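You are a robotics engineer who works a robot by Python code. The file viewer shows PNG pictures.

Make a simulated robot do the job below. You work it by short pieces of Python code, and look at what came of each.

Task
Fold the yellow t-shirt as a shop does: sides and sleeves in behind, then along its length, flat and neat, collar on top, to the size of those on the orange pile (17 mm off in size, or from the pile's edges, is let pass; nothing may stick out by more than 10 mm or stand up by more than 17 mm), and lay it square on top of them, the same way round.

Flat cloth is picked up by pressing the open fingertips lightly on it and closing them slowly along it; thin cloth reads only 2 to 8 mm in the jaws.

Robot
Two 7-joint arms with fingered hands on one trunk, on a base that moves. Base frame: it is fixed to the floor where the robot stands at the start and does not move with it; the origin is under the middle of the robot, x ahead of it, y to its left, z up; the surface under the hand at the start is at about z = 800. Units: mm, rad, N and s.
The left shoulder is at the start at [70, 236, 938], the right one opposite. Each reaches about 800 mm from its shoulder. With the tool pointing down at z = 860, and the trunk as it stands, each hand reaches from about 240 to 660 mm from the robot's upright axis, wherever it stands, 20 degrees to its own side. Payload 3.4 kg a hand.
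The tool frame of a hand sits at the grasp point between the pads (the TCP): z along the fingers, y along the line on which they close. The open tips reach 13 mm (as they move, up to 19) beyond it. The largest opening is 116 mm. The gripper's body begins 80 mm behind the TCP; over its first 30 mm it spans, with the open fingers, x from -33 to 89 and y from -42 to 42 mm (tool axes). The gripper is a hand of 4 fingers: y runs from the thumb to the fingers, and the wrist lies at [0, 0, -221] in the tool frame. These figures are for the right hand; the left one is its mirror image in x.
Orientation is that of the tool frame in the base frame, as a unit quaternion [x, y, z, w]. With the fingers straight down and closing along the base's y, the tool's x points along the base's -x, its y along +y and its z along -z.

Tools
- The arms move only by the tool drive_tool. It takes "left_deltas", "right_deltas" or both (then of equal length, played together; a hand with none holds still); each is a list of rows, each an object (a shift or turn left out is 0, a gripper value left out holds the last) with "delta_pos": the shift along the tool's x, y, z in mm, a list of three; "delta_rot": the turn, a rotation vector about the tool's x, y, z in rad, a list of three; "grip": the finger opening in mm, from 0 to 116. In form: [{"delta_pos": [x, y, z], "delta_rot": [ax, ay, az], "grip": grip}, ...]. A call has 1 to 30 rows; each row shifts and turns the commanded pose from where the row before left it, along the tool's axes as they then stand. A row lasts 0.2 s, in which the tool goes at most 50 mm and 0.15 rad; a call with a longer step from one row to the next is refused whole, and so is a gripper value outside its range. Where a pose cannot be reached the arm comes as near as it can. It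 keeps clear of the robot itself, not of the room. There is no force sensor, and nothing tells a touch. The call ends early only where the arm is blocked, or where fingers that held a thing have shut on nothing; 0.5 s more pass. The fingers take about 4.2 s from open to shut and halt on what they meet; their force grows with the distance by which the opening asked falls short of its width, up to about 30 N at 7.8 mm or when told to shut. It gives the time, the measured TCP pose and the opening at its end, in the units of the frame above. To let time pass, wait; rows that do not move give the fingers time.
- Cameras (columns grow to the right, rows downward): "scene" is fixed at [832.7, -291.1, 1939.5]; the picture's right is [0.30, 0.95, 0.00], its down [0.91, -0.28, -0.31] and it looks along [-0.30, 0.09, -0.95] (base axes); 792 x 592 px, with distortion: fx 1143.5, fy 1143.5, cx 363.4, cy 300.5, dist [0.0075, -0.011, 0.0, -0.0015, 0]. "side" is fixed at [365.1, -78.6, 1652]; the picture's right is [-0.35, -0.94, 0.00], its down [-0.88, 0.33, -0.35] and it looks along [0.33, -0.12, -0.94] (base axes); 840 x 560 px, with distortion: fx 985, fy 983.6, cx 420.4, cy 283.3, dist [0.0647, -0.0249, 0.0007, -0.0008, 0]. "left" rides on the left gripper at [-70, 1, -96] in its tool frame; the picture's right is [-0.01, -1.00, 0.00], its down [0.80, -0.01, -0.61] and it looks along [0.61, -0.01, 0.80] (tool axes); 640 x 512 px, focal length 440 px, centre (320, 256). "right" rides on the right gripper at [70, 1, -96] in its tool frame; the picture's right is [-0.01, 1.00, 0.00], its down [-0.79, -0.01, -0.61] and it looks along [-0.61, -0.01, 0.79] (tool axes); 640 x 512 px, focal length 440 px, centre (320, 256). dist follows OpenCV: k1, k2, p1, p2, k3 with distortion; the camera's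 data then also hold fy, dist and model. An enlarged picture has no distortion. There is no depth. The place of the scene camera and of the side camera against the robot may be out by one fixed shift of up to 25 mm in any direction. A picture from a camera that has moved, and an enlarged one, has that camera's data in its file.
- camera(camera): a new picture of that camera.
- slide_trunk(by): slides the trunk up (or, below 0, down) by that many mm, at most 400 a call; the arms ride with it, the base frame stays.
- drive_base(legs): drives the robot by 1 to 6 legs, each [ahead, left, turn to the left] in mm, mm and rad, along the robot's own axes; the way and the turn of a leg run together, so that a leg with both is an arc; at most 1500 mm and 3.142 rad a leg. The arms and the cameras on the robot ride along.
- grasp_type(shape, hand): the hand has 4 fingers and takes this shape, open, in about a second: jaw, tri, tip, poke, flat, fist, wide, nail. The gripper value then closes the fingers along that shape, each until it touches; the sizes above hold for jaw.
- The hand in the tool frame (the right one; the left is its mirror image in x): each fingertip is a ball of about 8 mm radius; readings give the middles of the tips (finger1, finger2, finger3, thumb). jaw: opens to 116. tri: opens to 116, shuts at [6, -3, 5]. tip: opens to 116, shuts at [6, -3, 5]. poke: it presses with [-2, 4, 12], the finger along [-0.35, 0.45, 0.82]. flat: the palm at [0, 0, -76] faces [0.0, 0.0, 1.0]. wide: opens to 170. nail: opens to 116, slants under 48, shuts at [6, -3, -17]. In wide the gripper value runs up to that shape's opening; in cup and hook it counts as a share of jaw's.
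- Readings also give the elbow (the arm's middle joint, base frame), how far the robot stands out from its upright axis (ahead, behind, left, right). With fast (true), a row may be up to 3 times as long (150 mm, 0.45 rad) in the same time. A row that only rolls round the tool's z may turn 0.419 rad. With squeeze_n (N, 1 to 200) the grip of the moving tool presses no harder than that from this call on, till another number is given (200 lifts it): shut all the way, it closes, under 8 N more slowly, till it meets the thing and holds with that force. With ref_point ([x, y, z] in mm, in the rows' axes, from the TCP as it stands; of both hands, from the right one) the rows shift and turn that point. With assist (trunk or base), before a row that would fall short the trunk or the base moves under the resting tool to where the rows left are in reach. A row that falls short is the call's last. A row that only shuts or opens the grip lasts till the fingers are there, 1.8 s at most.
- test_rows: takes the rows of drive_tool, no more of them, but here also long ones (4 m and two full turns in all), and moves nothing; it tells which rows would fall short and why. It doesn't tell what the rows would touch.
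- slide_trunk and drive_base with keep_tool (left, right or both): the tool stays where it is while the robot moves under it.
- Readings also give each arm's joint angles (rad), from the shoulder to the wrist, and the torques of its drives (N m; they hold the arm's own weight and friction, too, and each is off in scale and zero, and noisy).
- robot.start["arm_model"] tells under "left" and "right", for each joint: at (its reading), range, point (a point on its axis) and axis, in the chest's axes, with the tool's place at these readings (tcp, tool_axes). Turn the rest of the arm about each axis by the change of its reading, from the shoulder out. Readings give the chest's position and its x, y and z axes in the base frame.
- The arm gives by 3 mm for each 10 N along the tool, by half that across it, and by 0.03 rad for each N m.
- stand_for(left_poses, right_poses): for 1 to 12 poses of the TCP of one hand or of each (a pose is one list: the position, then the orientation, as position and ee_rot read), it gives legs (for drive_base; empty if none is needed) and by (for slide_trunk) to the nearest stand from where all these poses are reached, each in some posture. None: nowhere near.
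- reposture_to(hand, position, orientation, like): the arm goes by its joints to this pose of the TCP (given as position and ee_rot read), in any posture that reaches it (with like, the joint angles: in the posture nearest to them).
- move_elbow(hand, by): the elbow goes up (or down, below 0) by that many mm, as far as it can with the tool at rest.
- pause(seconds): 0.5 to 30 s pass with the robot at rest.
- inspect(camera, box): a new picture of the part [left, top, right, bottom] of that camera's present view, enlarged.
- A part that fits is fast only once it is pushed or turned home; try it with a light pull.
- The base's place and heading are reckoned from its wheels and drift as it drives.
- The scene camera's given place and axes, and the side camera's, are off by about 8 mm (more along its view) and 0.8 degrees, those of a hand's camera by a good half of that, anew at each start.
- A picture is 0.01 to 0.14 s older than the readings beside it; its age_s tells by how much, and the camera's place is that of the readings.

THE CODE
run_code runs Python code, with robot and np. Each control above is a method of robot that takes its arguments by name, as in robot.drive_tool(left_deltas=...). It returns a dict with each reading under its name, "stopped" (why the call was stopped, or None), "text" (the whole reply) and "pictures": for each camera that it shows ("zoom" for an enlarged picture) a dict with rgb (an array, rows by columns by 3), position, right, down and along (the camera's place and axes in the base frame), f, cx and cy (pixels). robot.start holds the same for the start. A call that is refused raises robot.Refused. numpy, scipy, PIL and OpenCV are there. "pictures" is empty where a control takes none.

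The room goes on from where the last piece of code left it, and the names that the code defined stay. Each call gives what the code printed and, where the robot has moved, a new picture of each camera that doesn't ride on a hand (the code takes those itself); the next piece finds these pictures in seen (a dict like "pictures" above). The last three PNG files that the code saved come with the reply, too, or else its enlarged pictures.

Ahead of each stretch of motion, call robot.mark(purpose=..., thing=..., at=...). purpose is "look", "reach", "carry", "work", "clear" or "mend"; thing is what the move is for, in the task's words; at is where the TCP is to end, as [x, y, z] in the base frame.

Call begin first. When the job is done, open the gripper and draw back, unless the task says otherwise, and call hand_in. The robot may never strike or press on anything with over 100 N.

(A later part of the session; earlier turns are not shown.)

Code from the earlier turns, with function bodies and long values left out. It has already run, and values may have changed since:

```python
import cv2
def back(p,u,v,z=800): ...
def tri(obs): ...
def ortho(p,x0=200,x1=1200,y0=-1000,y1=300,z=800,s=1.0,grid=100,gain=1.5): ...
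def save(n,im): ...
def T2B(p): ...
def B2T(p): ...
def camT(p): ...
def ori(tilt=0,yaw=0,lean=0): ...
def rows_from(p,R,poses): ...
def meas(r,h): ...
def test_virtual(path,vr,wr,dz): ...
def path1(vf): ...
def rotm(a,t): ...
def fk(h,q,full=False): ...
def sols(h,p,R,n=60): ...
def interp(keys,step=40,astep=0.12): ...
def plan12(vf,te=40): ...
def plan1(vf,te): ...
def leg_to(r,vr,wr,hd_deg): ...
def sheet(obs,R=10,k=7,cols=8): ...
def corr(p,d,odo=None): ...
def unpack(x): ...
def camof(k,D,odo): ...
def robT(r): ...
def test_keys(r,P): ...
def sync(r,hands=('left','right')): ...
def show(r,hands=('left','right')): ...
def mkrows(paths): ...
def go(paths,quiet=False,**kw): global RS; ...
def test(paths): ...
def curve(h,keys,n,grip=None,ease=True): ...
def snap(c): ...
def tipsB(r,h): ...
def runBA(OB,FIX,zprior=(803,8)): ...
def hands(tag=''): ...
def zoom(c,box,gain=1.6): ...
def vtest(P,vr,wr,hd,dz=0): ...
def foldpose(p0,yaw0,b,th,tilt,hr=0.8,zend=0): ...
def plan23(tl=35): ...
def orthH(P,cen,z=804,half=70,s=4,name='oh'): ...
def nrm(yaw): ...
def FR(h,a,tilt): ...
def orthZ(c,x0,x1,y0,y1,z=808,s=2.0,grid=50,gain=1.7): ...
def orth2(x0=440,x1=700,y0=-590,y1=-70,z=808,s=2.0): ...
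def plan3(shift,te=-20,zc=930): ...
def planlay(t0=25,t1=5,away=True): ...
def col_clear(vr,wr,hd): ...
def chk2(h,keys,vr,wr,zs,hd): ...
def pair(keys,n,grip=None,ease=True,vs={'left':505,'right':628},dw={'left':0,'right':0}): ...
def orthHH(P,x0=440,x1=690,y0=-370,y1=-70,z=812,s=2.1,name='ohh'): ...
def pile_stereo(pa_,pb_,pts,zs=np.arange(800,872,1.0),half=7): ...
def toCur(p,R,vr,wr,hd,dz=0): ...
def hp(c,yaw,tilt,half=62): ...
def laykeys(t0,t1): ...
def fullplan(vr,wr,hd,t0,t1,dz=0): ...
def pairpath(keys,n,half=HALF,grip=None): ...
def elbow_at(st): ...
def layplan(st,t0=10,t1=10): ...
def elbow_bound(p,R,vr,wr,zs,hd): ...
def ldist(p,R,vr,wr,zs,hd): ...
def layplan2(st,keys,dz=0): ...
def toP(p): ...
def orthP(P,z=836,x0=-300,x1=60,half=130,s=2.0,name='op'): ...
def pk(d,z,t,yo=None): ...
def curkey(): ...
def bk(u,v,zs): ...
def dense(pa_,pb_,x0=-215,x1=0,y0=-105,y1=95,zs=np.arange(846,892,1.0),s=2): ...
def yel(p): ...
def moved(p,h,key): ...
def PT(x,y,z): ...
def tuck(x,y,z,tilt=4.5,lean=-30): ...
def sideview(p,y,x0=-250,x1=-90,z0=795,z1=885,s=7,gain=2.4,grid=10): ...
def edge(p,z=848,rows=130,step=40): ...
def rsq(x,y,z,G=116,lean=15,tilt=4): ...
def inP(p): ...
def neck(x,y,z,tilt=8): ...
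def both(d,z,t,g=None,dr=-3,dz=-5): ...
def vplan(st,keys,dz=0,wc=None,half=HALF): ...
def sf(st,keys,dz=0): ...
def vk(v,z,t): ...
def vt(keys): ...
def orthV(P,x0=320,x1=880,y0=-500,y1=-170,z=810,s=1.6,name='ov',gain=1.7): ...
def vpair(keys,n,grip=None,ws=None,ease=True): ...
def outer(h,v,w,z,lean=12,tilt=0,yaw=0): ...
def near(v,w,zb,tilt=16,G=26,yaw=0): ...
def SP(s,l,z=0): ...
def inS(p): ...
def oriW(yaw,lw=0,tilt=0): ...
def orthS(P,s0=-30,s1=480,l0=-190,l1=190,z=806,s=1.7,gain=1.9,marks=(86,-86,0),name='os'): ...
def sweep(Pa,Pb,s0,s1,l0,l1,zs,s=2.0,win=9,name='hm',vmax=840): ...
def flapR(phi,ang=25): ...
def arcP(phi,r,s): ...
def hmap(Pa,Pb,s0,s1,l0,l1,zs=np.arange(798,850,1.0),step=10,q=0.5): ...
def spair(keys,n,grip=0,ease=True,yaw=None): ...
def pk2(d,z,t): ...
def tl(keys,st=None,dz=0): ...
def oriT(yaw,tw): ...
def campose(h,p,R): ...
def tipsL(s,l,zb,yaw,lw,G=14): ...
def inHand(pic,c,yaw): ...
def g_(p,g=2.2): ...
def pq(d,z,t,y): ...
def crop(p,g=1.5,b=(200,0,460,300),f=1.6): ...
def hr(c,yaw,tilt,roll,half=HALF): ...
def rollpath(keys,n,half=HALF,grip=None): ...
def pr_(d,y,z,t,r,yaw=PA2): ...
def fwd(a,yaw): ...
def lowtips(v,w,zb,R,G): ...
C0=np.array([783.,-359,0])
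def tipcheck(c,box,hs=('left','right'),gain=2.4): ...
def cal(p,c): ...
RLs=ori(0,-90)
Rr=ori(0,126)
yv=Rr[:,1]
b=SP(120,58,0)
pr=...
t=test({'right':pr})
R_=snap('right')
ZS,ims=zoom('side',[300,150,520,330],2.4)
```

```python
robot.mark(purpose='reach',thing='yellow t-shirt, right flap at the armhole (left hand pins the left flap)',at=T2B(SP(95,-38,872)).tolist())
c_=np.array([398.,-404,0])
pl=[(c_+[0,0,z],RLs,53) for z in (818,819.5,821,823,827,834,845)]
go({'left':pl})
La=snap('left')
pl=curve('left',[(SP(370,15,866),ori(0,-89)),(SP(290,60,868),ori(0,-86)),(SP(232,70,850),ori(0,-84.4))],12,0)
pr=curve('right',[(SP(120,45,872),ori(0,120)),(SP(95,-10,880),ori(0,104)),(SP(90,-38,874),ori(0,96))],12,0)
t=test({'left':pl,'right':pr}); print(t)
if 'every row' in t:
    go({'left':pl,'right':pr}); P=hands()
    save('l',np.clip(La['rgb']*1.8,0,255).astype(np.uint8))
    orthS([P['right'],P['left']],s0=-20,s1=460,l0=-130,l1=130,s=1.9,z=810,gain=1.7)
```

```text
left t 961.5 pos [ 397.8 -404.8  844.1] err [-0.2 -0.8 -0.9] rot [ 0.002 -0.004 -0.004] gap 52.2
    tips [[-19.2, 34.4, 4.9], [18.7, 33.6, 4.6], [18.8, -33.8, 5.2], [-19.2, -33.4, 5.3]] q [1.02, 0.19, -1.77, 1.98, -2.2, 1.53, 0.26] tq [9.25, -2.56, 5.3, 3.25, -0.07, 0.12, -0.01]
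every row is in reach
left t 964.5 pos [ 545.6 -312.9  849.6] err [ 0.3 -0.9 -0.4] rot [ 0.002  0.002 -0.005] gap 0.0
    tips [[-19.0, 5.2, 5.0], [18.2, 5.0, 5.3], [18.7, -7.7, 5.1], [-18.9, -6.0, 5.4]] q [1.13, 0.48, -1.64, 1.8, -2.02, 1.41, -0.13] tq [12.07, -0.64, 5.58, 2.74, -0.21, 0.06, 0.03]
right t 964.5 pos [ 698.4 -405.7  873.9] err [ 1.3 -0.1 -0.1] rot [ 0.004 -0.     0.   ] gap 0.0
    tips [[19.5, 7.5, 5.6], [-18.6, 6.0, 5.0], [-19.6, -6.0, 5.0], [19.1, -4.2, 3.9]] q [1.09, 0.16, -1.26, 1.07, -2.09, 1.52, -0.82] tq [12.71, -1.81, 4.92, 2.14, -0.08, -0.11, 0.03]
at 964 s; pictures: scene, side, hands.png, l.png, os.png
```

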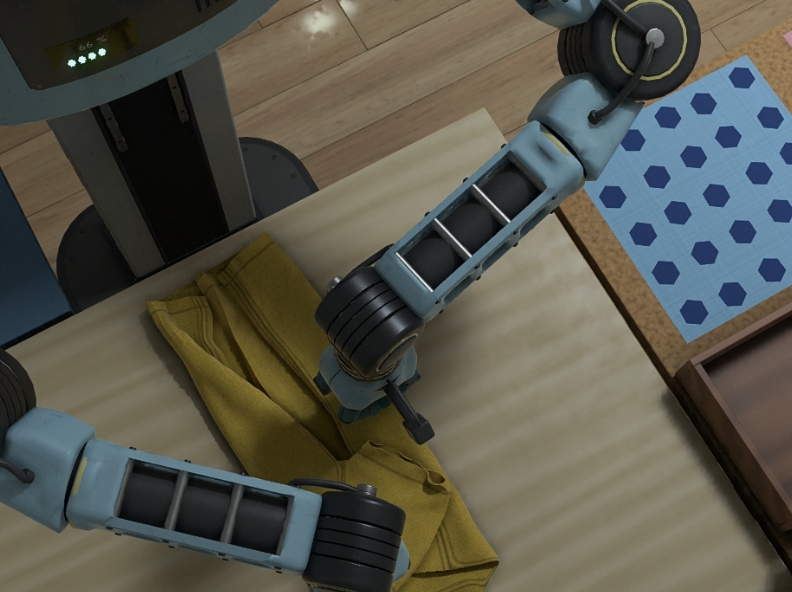

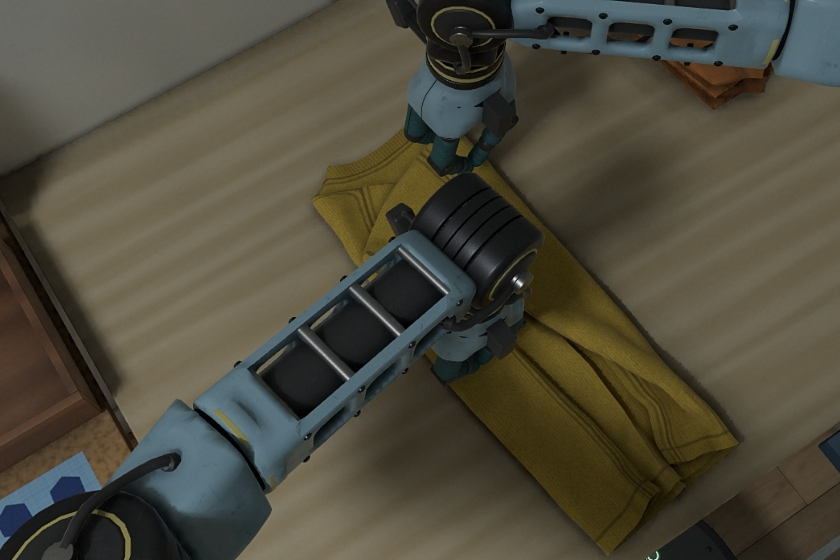

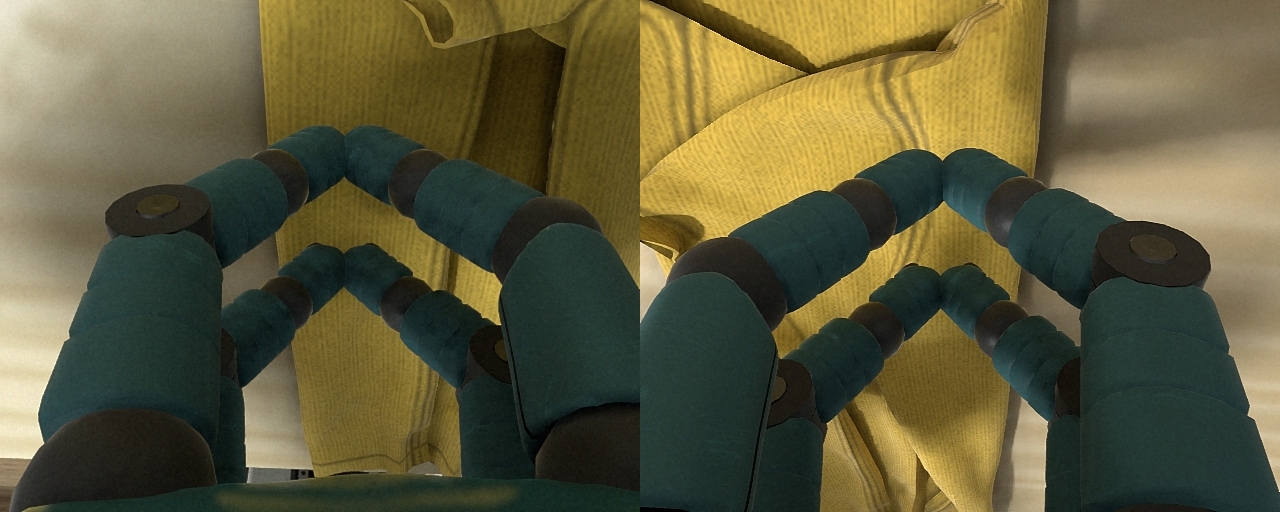

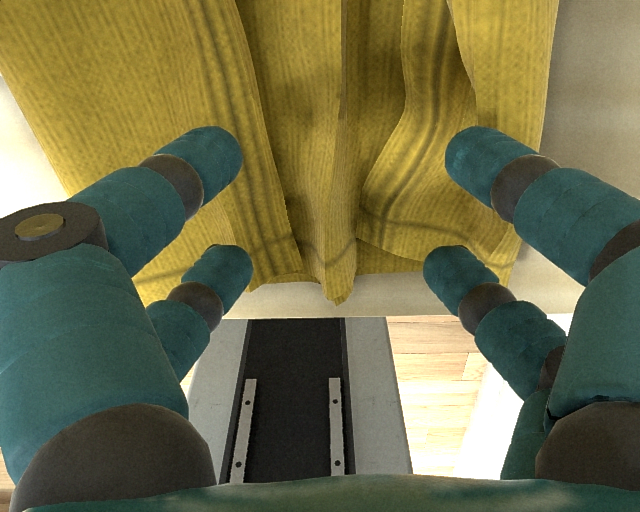

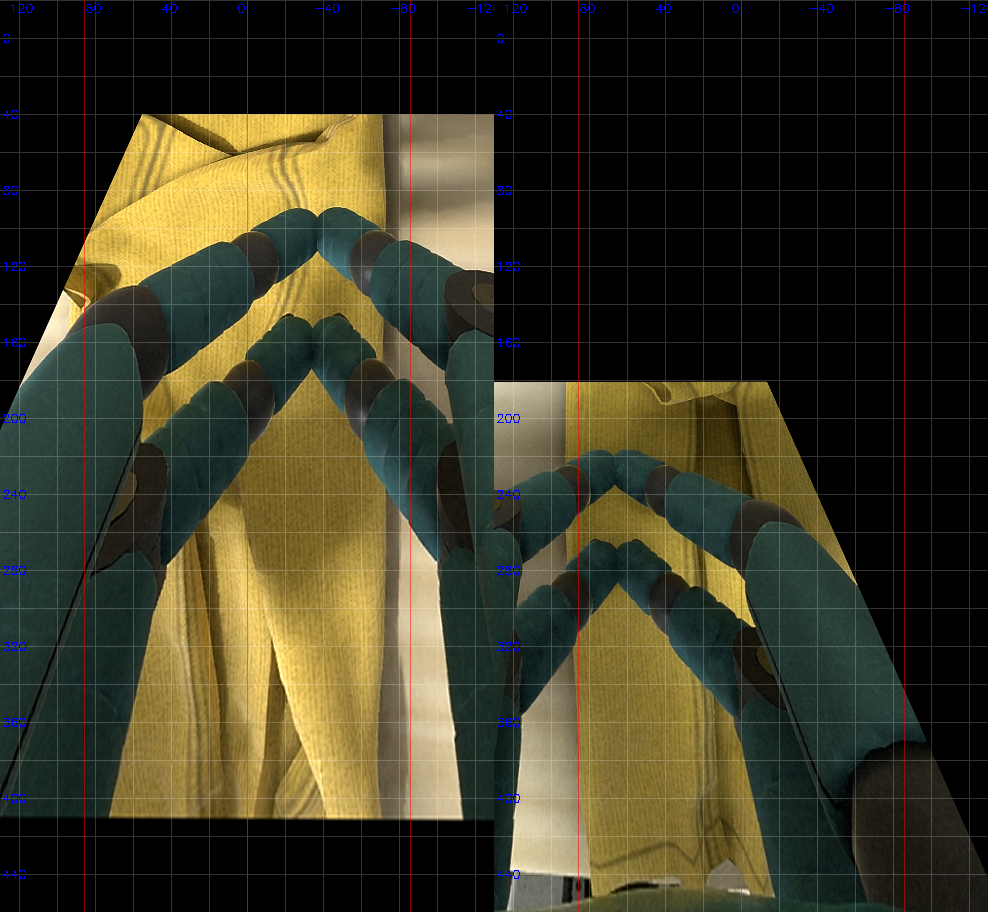

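```python
ZC,imc=zoom('scene',[130,220,390,480],2.4); ZS,ims=zoom('side',[490,280,770,560],2.6)
save('zz',np.hstack([cv2.resize(imc,(700,700)),cv2.resize(ims,(700,700))]))
orthS([ZS,ZC],s0=180,s1=460,l0=-110,l1=110,s=3.0,z=809,gain=2.5)
ZT,imt=zoom('side',[300,100,520,260],2.6); save('zt',imt)
```

```text
at 964 s; pictures: zz.png, os.png, zt.png
```

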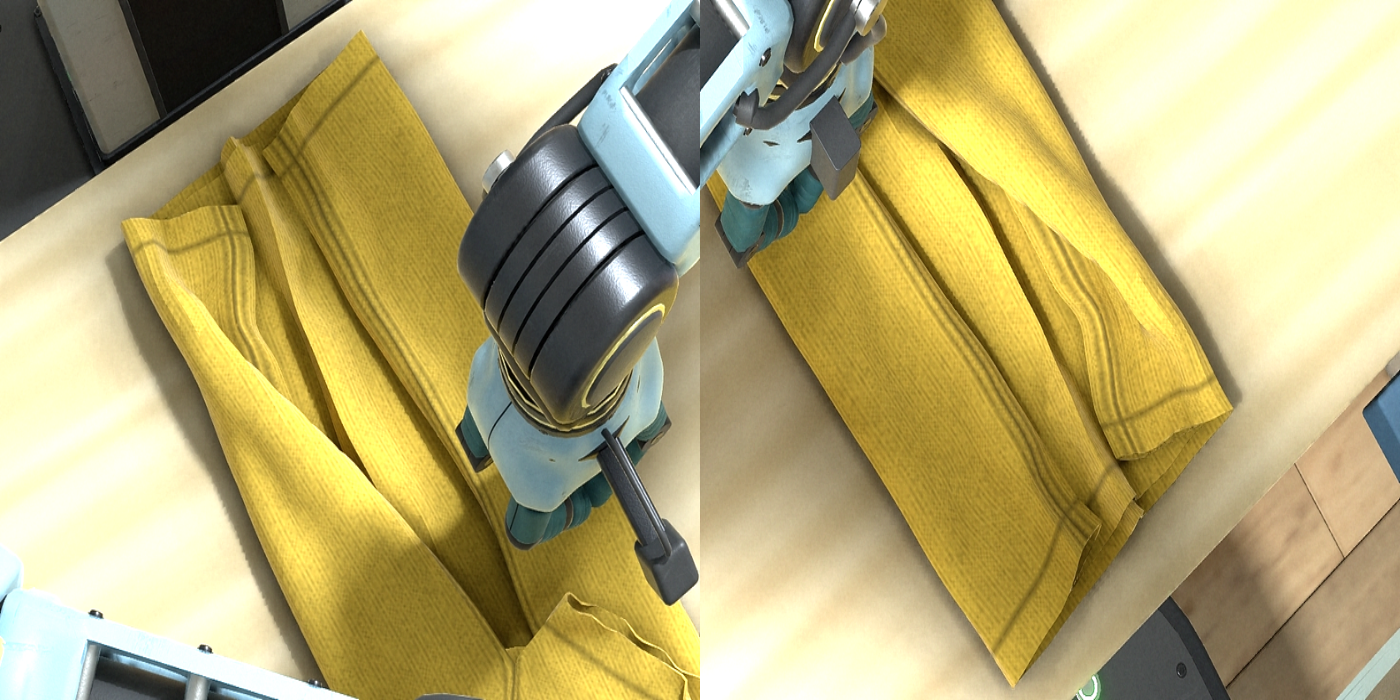

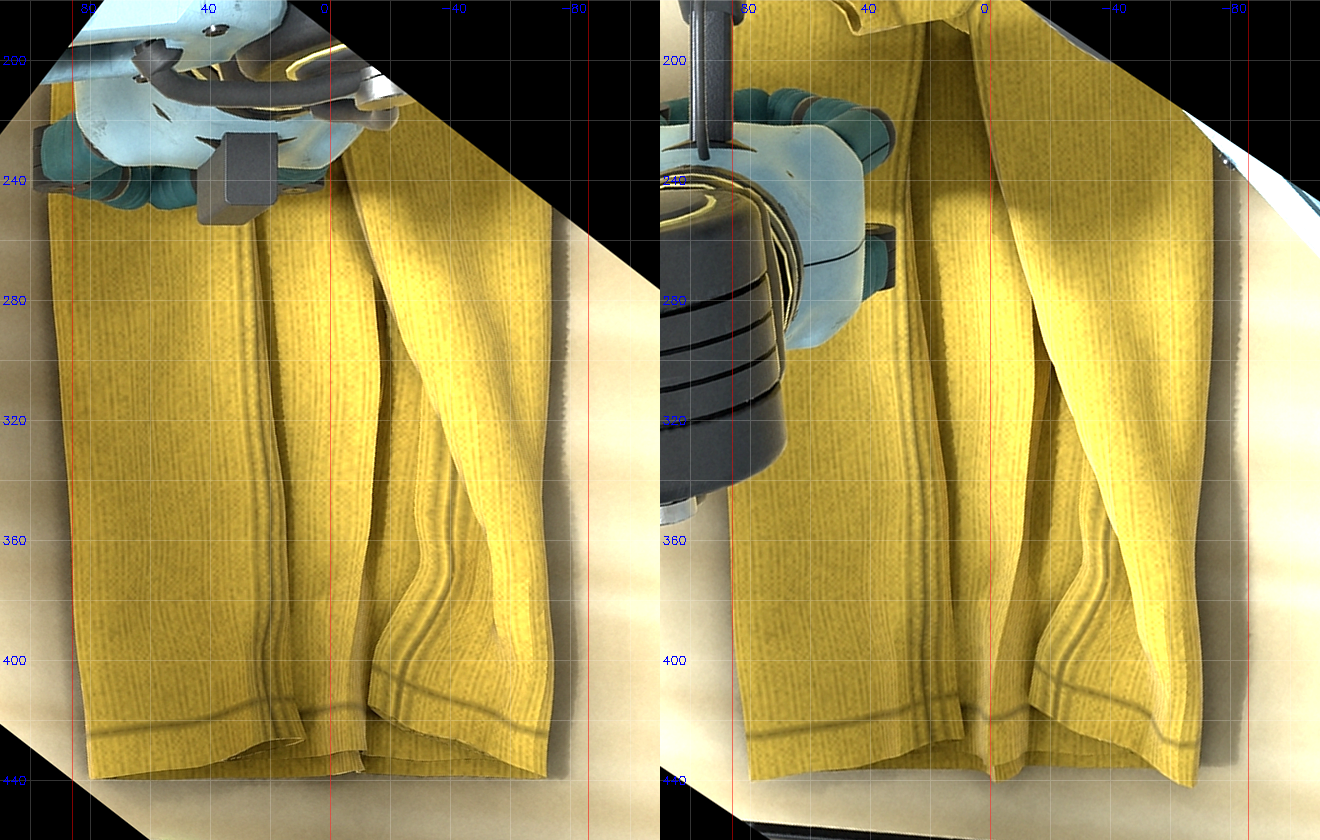

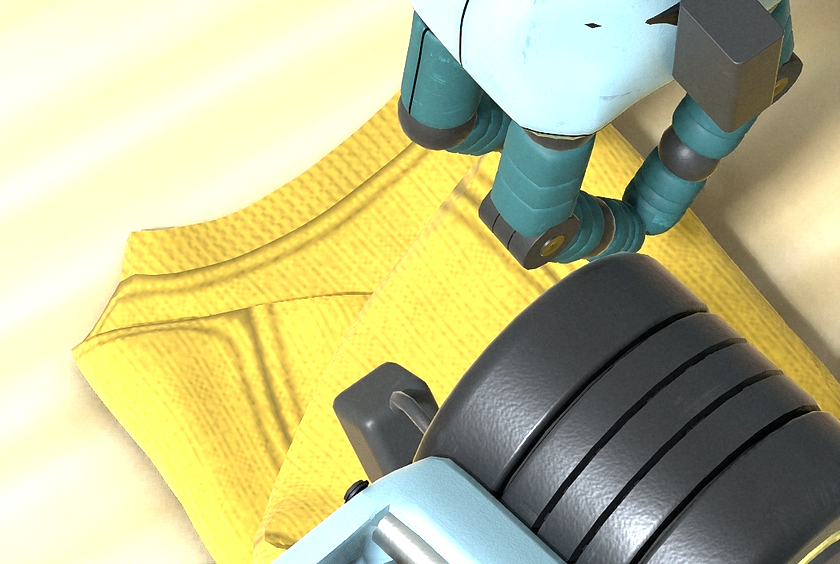

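```python
robot.mark(purpose='work',thing='yellow t-shirt, ease the right flap out to the pile width',at=T2B(SP(112,-58,820)).tolist())
Rl=ori(0,-84.4); Rr=ori(0,95.6)
pl=curve('left',[(SP(228,69,830),Rl),(SP(226,68,815.5),Rl)],8,0)
pr=curve('right',[(SP(104,-38,845),Rr),(SP(110,-38,828),Rr),(SP(111,-38,820.3),Rr)],8,0)
pr2=[(SP(111,-38-d,820.0),Rr,0) for d in (1,3,6,9,11,12)]
t=test({'left':pl,'right':pr+pr2}); print(t)
if 'every row' in t:
    go({'left':pl,'right':pr}); Ra=snap('right'); Za,ia=zoom('scene',[300,400,520,592],2.4)
    go({'right':pr2}); Rb=snap('right'); Zb,ib=zoom('scene',[300,400,520,592],2.4)
    save('r',np.clip(np.hstack([Ra['rgb'],Rb['rgb']])*1.6,0,255).astype(np.uint8))
    orthS([Za,Zb],s0=0,s1=240,l0=-110,l1=130,s=2.6,z=815,gain=2.3)
```

```text
Traceback (most recent call last):
  File "code398", line 6, in <module>
    t=test({'left':pl,'right':pr+pr2}); print(t)
  File "code18", line 29, in test
    return '\n'.join(l for l in robot.test_rows(**mkrows({h:v[::-1][::st][::-1] for h,v in paths.items()}))['text'].split('\n') if 'fingertips' not in l)
                                ~~~~~~~~~~~~~~~^^^^^^^^^^^^^^^^^^^^^^^^^^^^^^^^^^^^^^^^^^^^^^^^^^^^^^^^^^^^
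Refused: give rows for one hand, or as many for the one as for the other
at 964 s; pictures: none, as the robot has not moved
```

```python
t=test({'left':pl+[pl[-1]]*len(pr2),'right':pr+pr2}); print(t)
if 'every row' in t:
    go({'left':pl,'right':pr}); Ra=snap('right'); Za,ia=zoom('scene',[300,400,520,592],2.4)
    go({'right':pr2}); Rb=snap('right'); Zb,ib=zoom('scene',[300,400,520,592],2.4)
    save('r',np.clip(np.hstack([Ra['rgb'],Rb['rgb']])*1.6,0,255).astype(np.uint8))
    orthS([Za,Zb],s0=0,s1=240,l0=-110,l1=130,s=2.6,z=815,gain=2.3)
```

```text
every row is in reach
left t 966.7 pos [ 551.7 -314.7  816.9] err [ 0.3 -1.3  1.4] rot [ 0.002 -0.    -0.005] gap 0.0
    tips [[-18.9, 3.6, 4.1], [19.6, 1.6, 3.9], [18.7, -6.6, 4.6], [-18.7, -4.1, 3.1]] q [1.09, 0.44, -1.67, 1.69, -2.06, 1.34, -0.17] tq [10.64, -0.88, 4.71, 1.88, -0.22, -0.19, -0.06]
right t 966.7 pos [ 677.6 -407.9  820.1] err [ 1.3 -0.3 -0.2] rot [ 0.002 -0.     0.001] gap 0.0
    tips [[19.9, 7.4, 3.0], [-18.9, 4.9, 2.5], [-18.7, -5.6, 2.6], [19.0, -1.9, 3.3]] q [1.0, 0.17, -1.31, 1.07, -2.13, 1.42, -0.79] tq [11.86, -1.2, 4.55, 1.82, -0.06, -0.12, 0.06]
right t 968.3 pos [ 678.5 -419.9  819.9] err [ 1.1 -0.3 -0.1] rot [ 0.004 -0.     0.001] gap 0.0
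    tips [[19.3, 7.5, 4.3], [-19.5, 3.6, 2.6], [-18.7, -5.6, 2.6], [19.0, -1.9, 3.3]] q [1.0, 0.21, -1.31, 1.1, -2.13, 1.42, -0.8] tq [11.52, -0.52, 4.5, 2.11, -0.17, -0.01, 0.09]
at 968 s; pictures: scene, side, r.png, os.png
```

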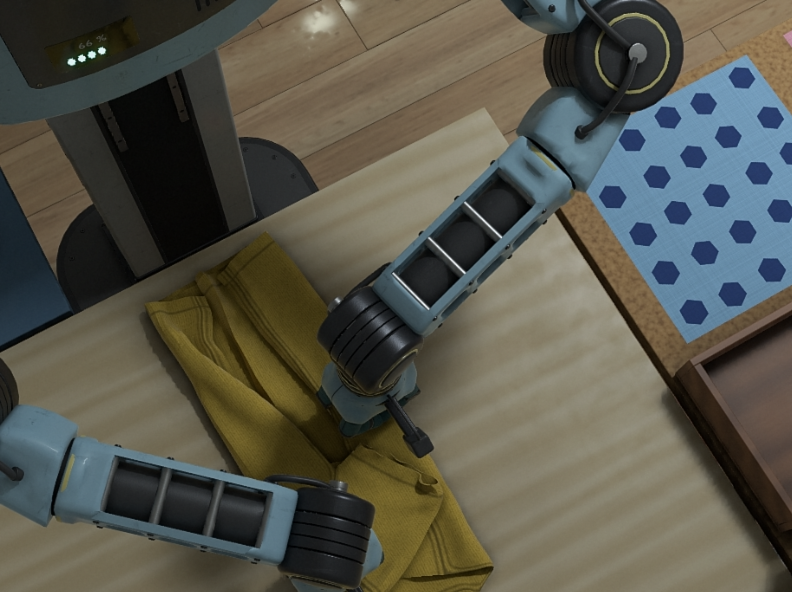

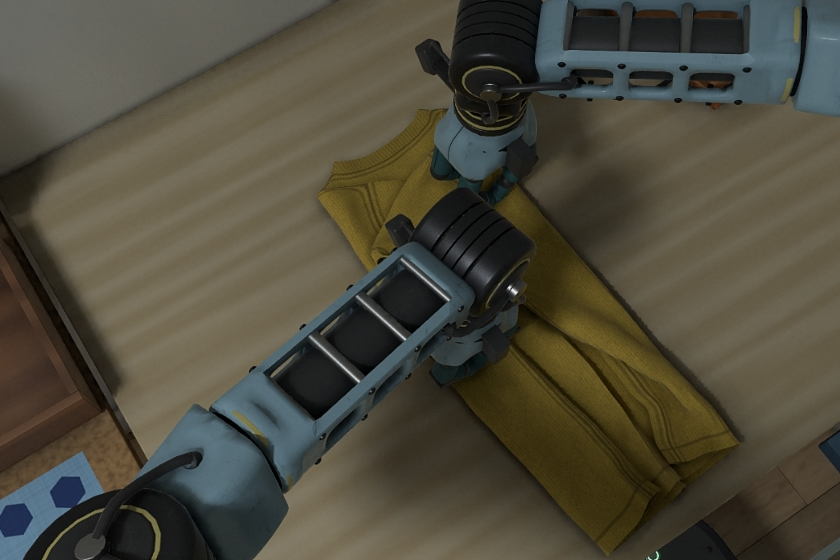

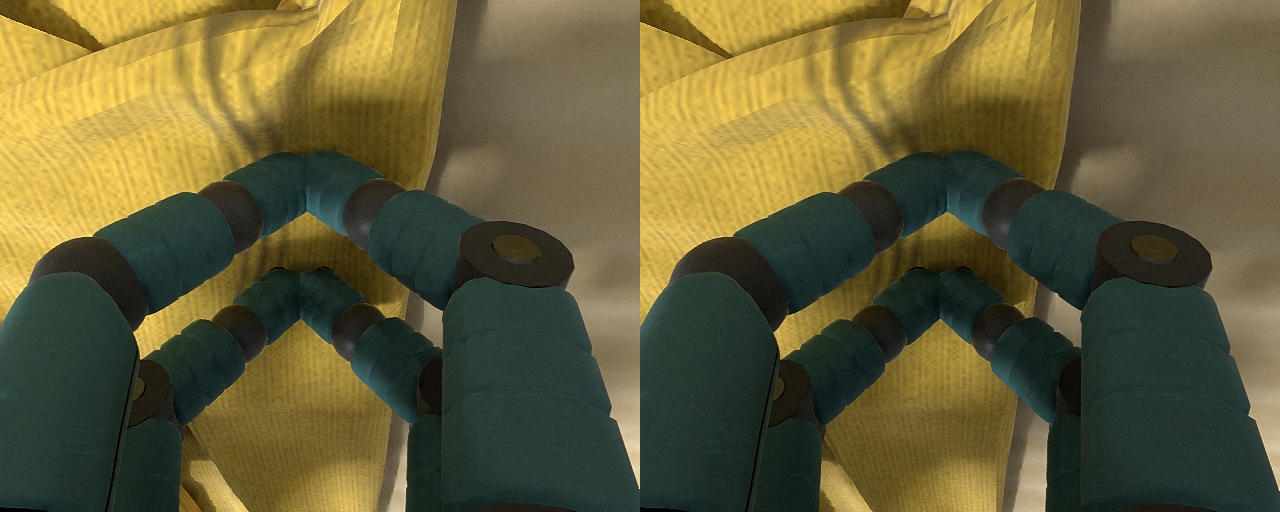

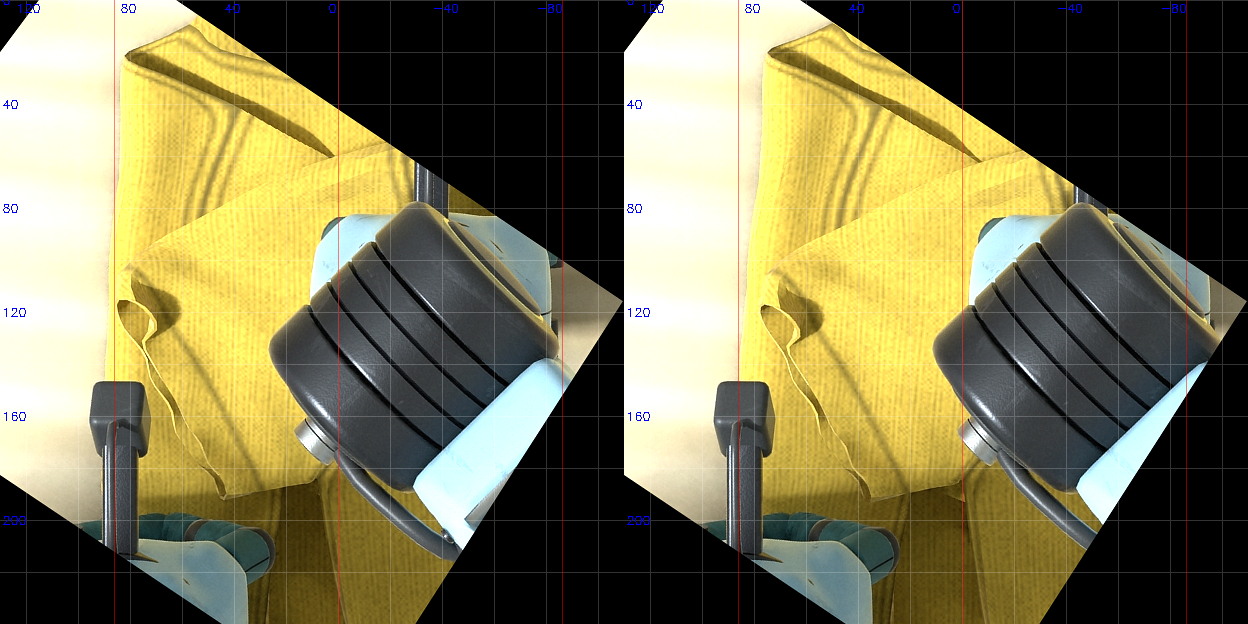

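```python
robot.mark(purpose='mend',thing='yellow t-shirt, slide the top back straight, then take the right cuff edge',at=T2B(SP(152,60,852)).tolist())
pr=[(SP(111,-38-d,820.0),Rr,0) for d in (11,9,6,3,1,0,0)]+[(SP(111,-38,z),Rr,0) for z in (823,830,842)]
pl=[(SP(226,68,815.5),Rl,0)]*7+[(SP(226,68,z),Rl,0) for z in (818,826,838)]
go({'left':pl,'right':pr},quiet=True)
Rc=ori(0,124)
pl=curve('left',[(SP(250,70,858),Rl),(SP(340,70,860),Rl),(SP(385,66,848),Rl)],11,0)
pr=curve('right',[(SP(116,-28,860),ori(0,100)),(SP(140,35,868),ori(0,118)),(SP(150,58,858),Rc)],11,32)
t=test({'left':pl,'right':pr}); print(t)
if 'every row' in t:
    go({'left':pl,'right':pr}); R_=snap('right'); ZS,ims=zoom('side',[300,150,560,360],2.4); save('zs',ims)
    save('r',cv2.resize(np.clip(R_['rgb']*1.6,0,255).astype(np.uint8),None,fx=1.5,fy=1.5))
    orthS([R_,ZS],s0=20,s1=260,l0=-110,l1=130,s=2.6,z=818,gain=1.7)
```

```text
every row is in reach
left t 973.7 pos [ 393.9 -331.5  846.8] err [ 0.5 -0.6 -1.2] rot [ 0.004 -0.    -0.005] gap 7.7
    tips [[-18.5, 2.4, 1.7], [19.0, 4.5, 1.5], [19.5, -5.9, 2.1], [-18.4, -7.9, 1.7]] q [1.0, 0.47, -1.78, 2.2, -2.25, 1.52, 0.31] tq [8.34, -0.6, 4.51, 4.09, 0.01, 0.06, 0.0]
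right t 973.7 pos [ 629.7 -316.2  857.8] err [ 1.6 -0.3 -0.2] rot [ 0.     0.    -0.003] gap 33.0
    tips [[19.2, 23.4, 4.9], [-19.1, 25.2, 5.4], [-19.1, -24.4, 5.3], [18.8, -23.9, 4.0]] q [1.06, 0.01, -1.38, 1.14, -2.11, 1.5, -1.05] tq [11.21, -2.48, 5.01, 2.44, -0.09, -0.13, 0.11]
at 974 s; pictures: scene, side, zs.png, r.png, os.png
```

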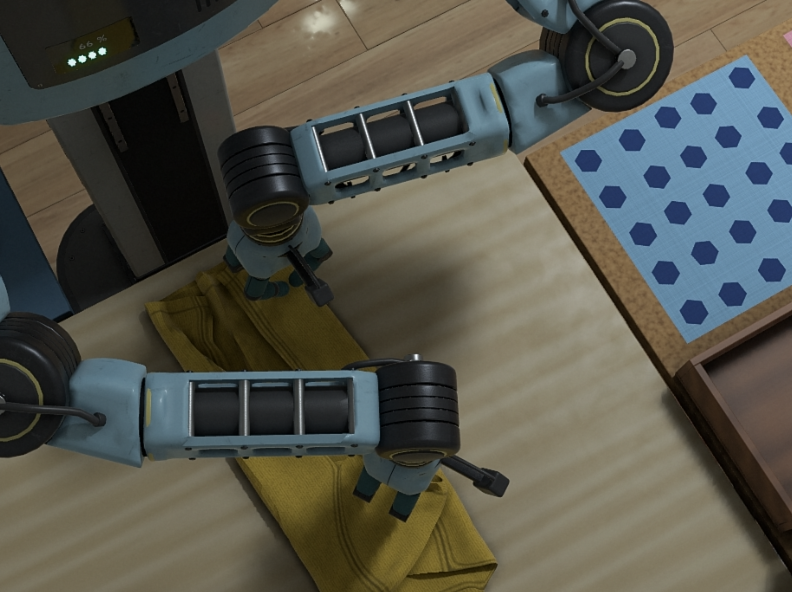

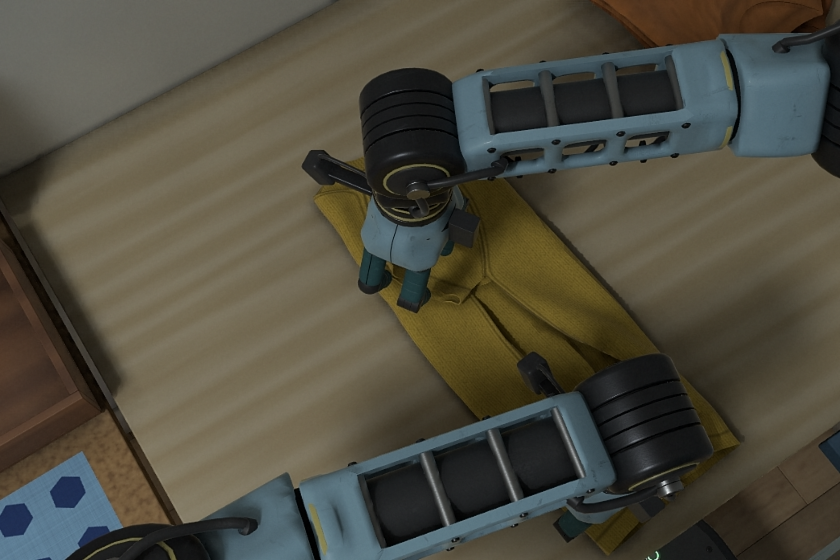

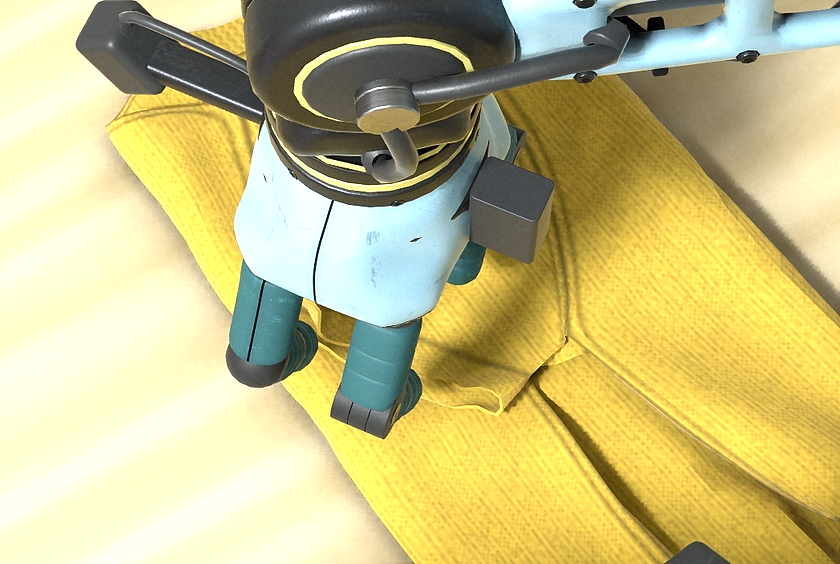

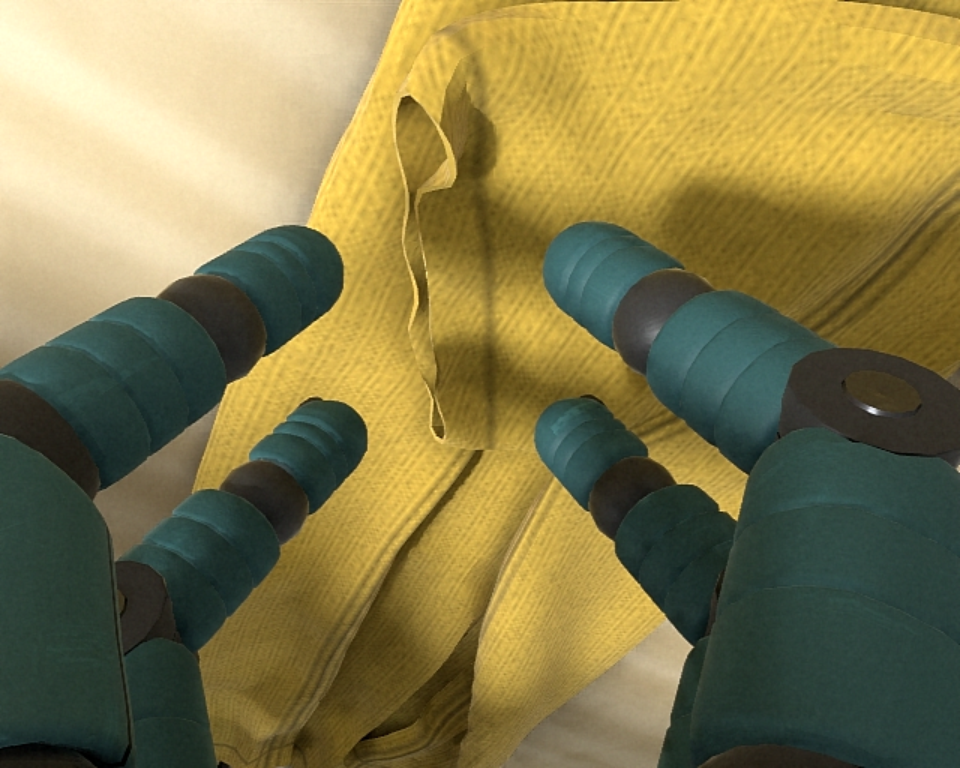

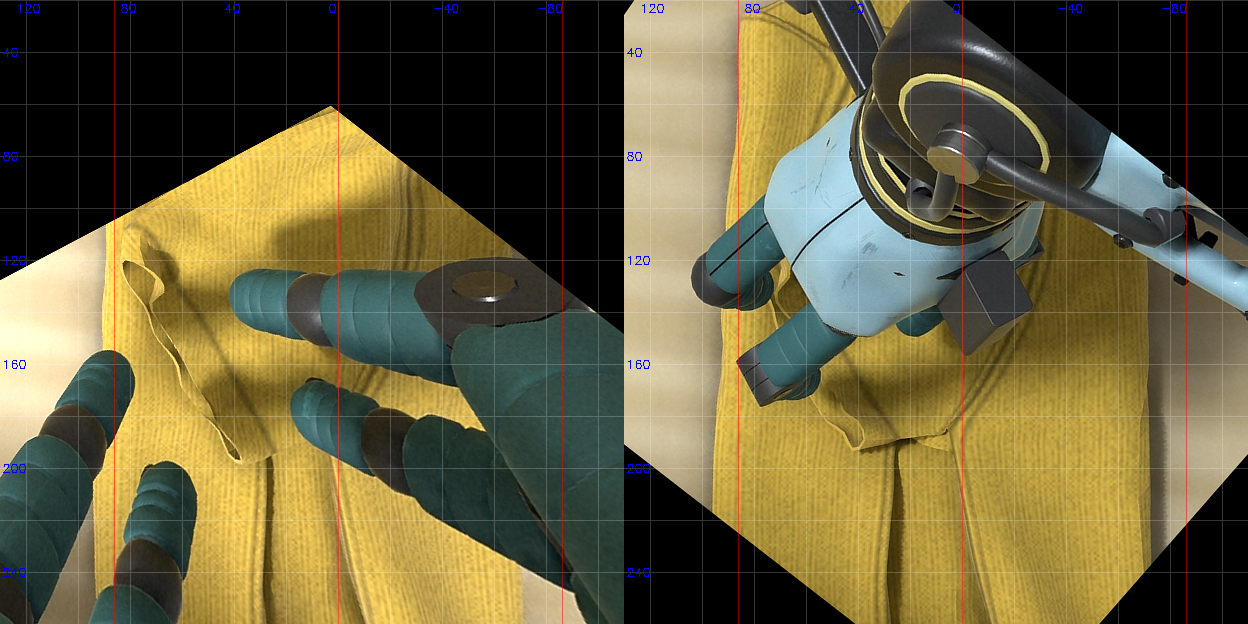

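```python
robot.mark(purpose='work',thing='yellow t-shirt, lift the right sleeve by its cuff to let the fold out',at=T2B(SP(138,36,862)).tolist())
yv=Rc[:,1]; b=SP(148,59,0)-yv*3
pr=curve('right',[(b+[0,0,840],Rc),(b+[0,0,824.5],Rc)],5,30)
pr+=[(b+yv*d+[0,0,824.5],Rc,0) for d in (0.3,0.8,1.4,2,2.5,2.8,3,3.05)]
pr+=[(b+yv*d+[0,0,z],Rc,0) for d,z in ((3.5,828),(5,834),(8,842))]
t=test({'right':pr}); print(t)
if 'every row' in t:
    go({'right':pr}); R_=snap('right'); ZS,ims=zoom('side',[300,150,560,360],2.4); save('zs',ims)
    save('r',cv2.resize(np.clip(R_['rgb']*1.6,0,255).astype(np.uint8),None,fx=1.5,fy=1.5))
```

```text
every row is in reach
right t 980.8 pos [ 634.  -319.2  841.7] err [ 1.2 -0.3 -0.3] rot [ 0.    -0.002 -0.003] gap 0.0
    tips [[18.6, 7.7, 5.8], [-18.9, 5.8, 6.4], [-19.5, -6.4, 6.1], [18.3, -7.3, 4.7]] q [1.04, 0.0, -1.4, 1.09, -2.11, 1.46, -1.07] tq [11.87, -2.65, 5.04, 2.4, 0.03, -0.03, 0.1]
at 982 s; pictures: scene, side, zs.png, r.png
```

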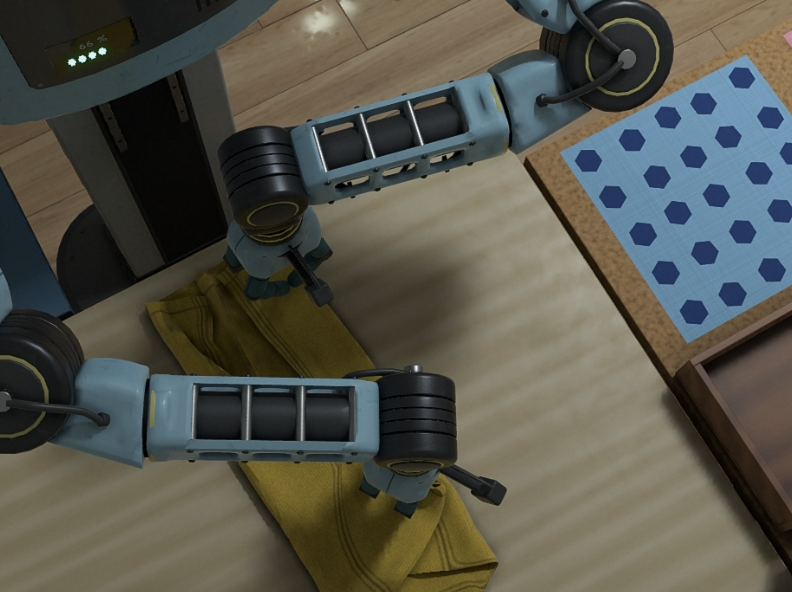

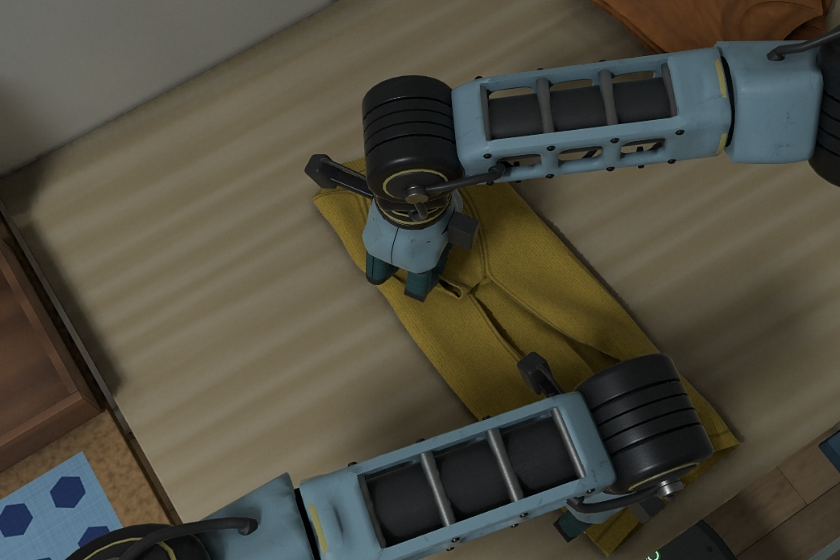

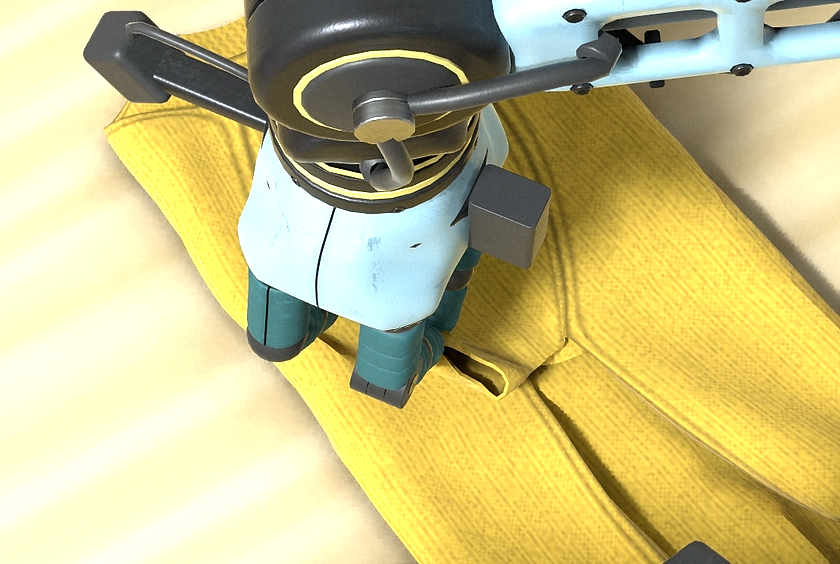

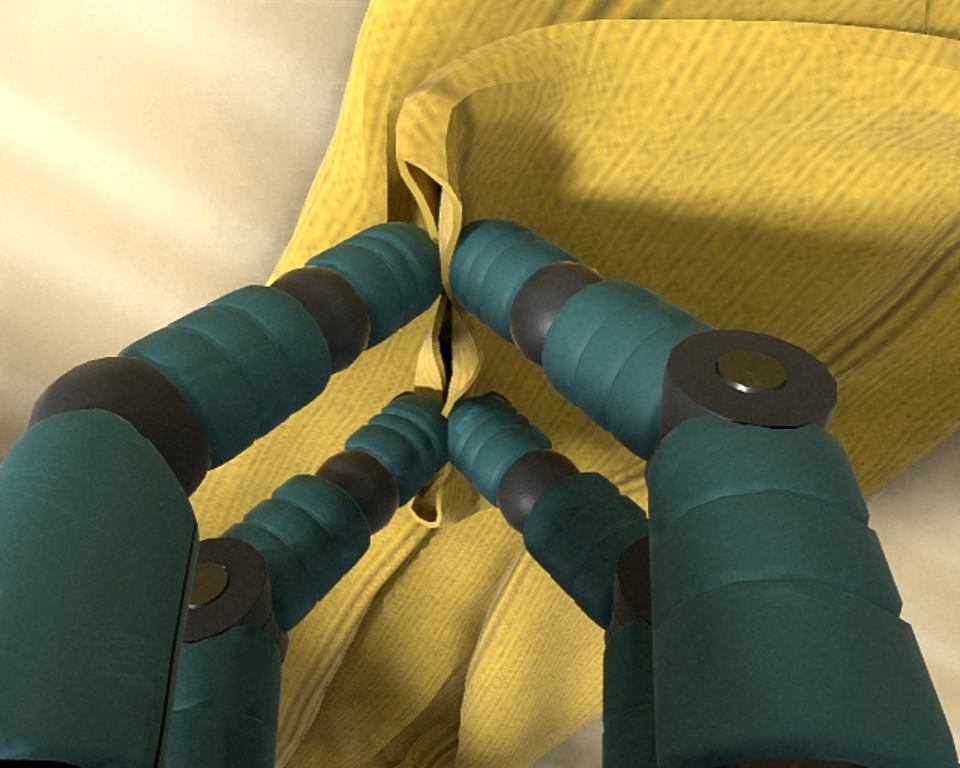

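```python
robot.mark(purpose='work',thing='yellow t-shirt, raise the right flap by its cuff',at=T2B(SP(150,-8,928)).tolist())
pr=curve('right',[(SP(146,42,872),ori(0,122)),(SP(148,16,908),ori(0,118)),(SP(150,-8,928),ori(0,114))],10,0)
t=test({'right':pr}); print(t)
if 'every row' in t:
    go({'right':pr}); P=hands(); ZS,ims=zoom('side',[330,100,770,560],2.4); save('zs',ims)
    ZC,imc=zoom('scene',[120,220,520,592],2.3); save('zc',imc)
```

```text
every row is in reach
right t 984.8 pos [ 636.2 -381.7  927.6] err [ 1.7 -0.1 -0.4] rot [0.    0.    0.003] gap 0.0
    tips [[18.6, 7.7, 5.8], [-18.9, 5.8, 6.4], [-19.1, -7.3, 5.7], [18.3, -7.3, 4.7]] q [1.11, 0.25, -1.27, 1.45, -2.04, 1.67, -0.87] tq [12.06, -1.88, 5.58, 1.84, -0.1, -0.13, 0.05]
at 987 s; pictures: scene, side, hands.png, zs.png, zc.png
```

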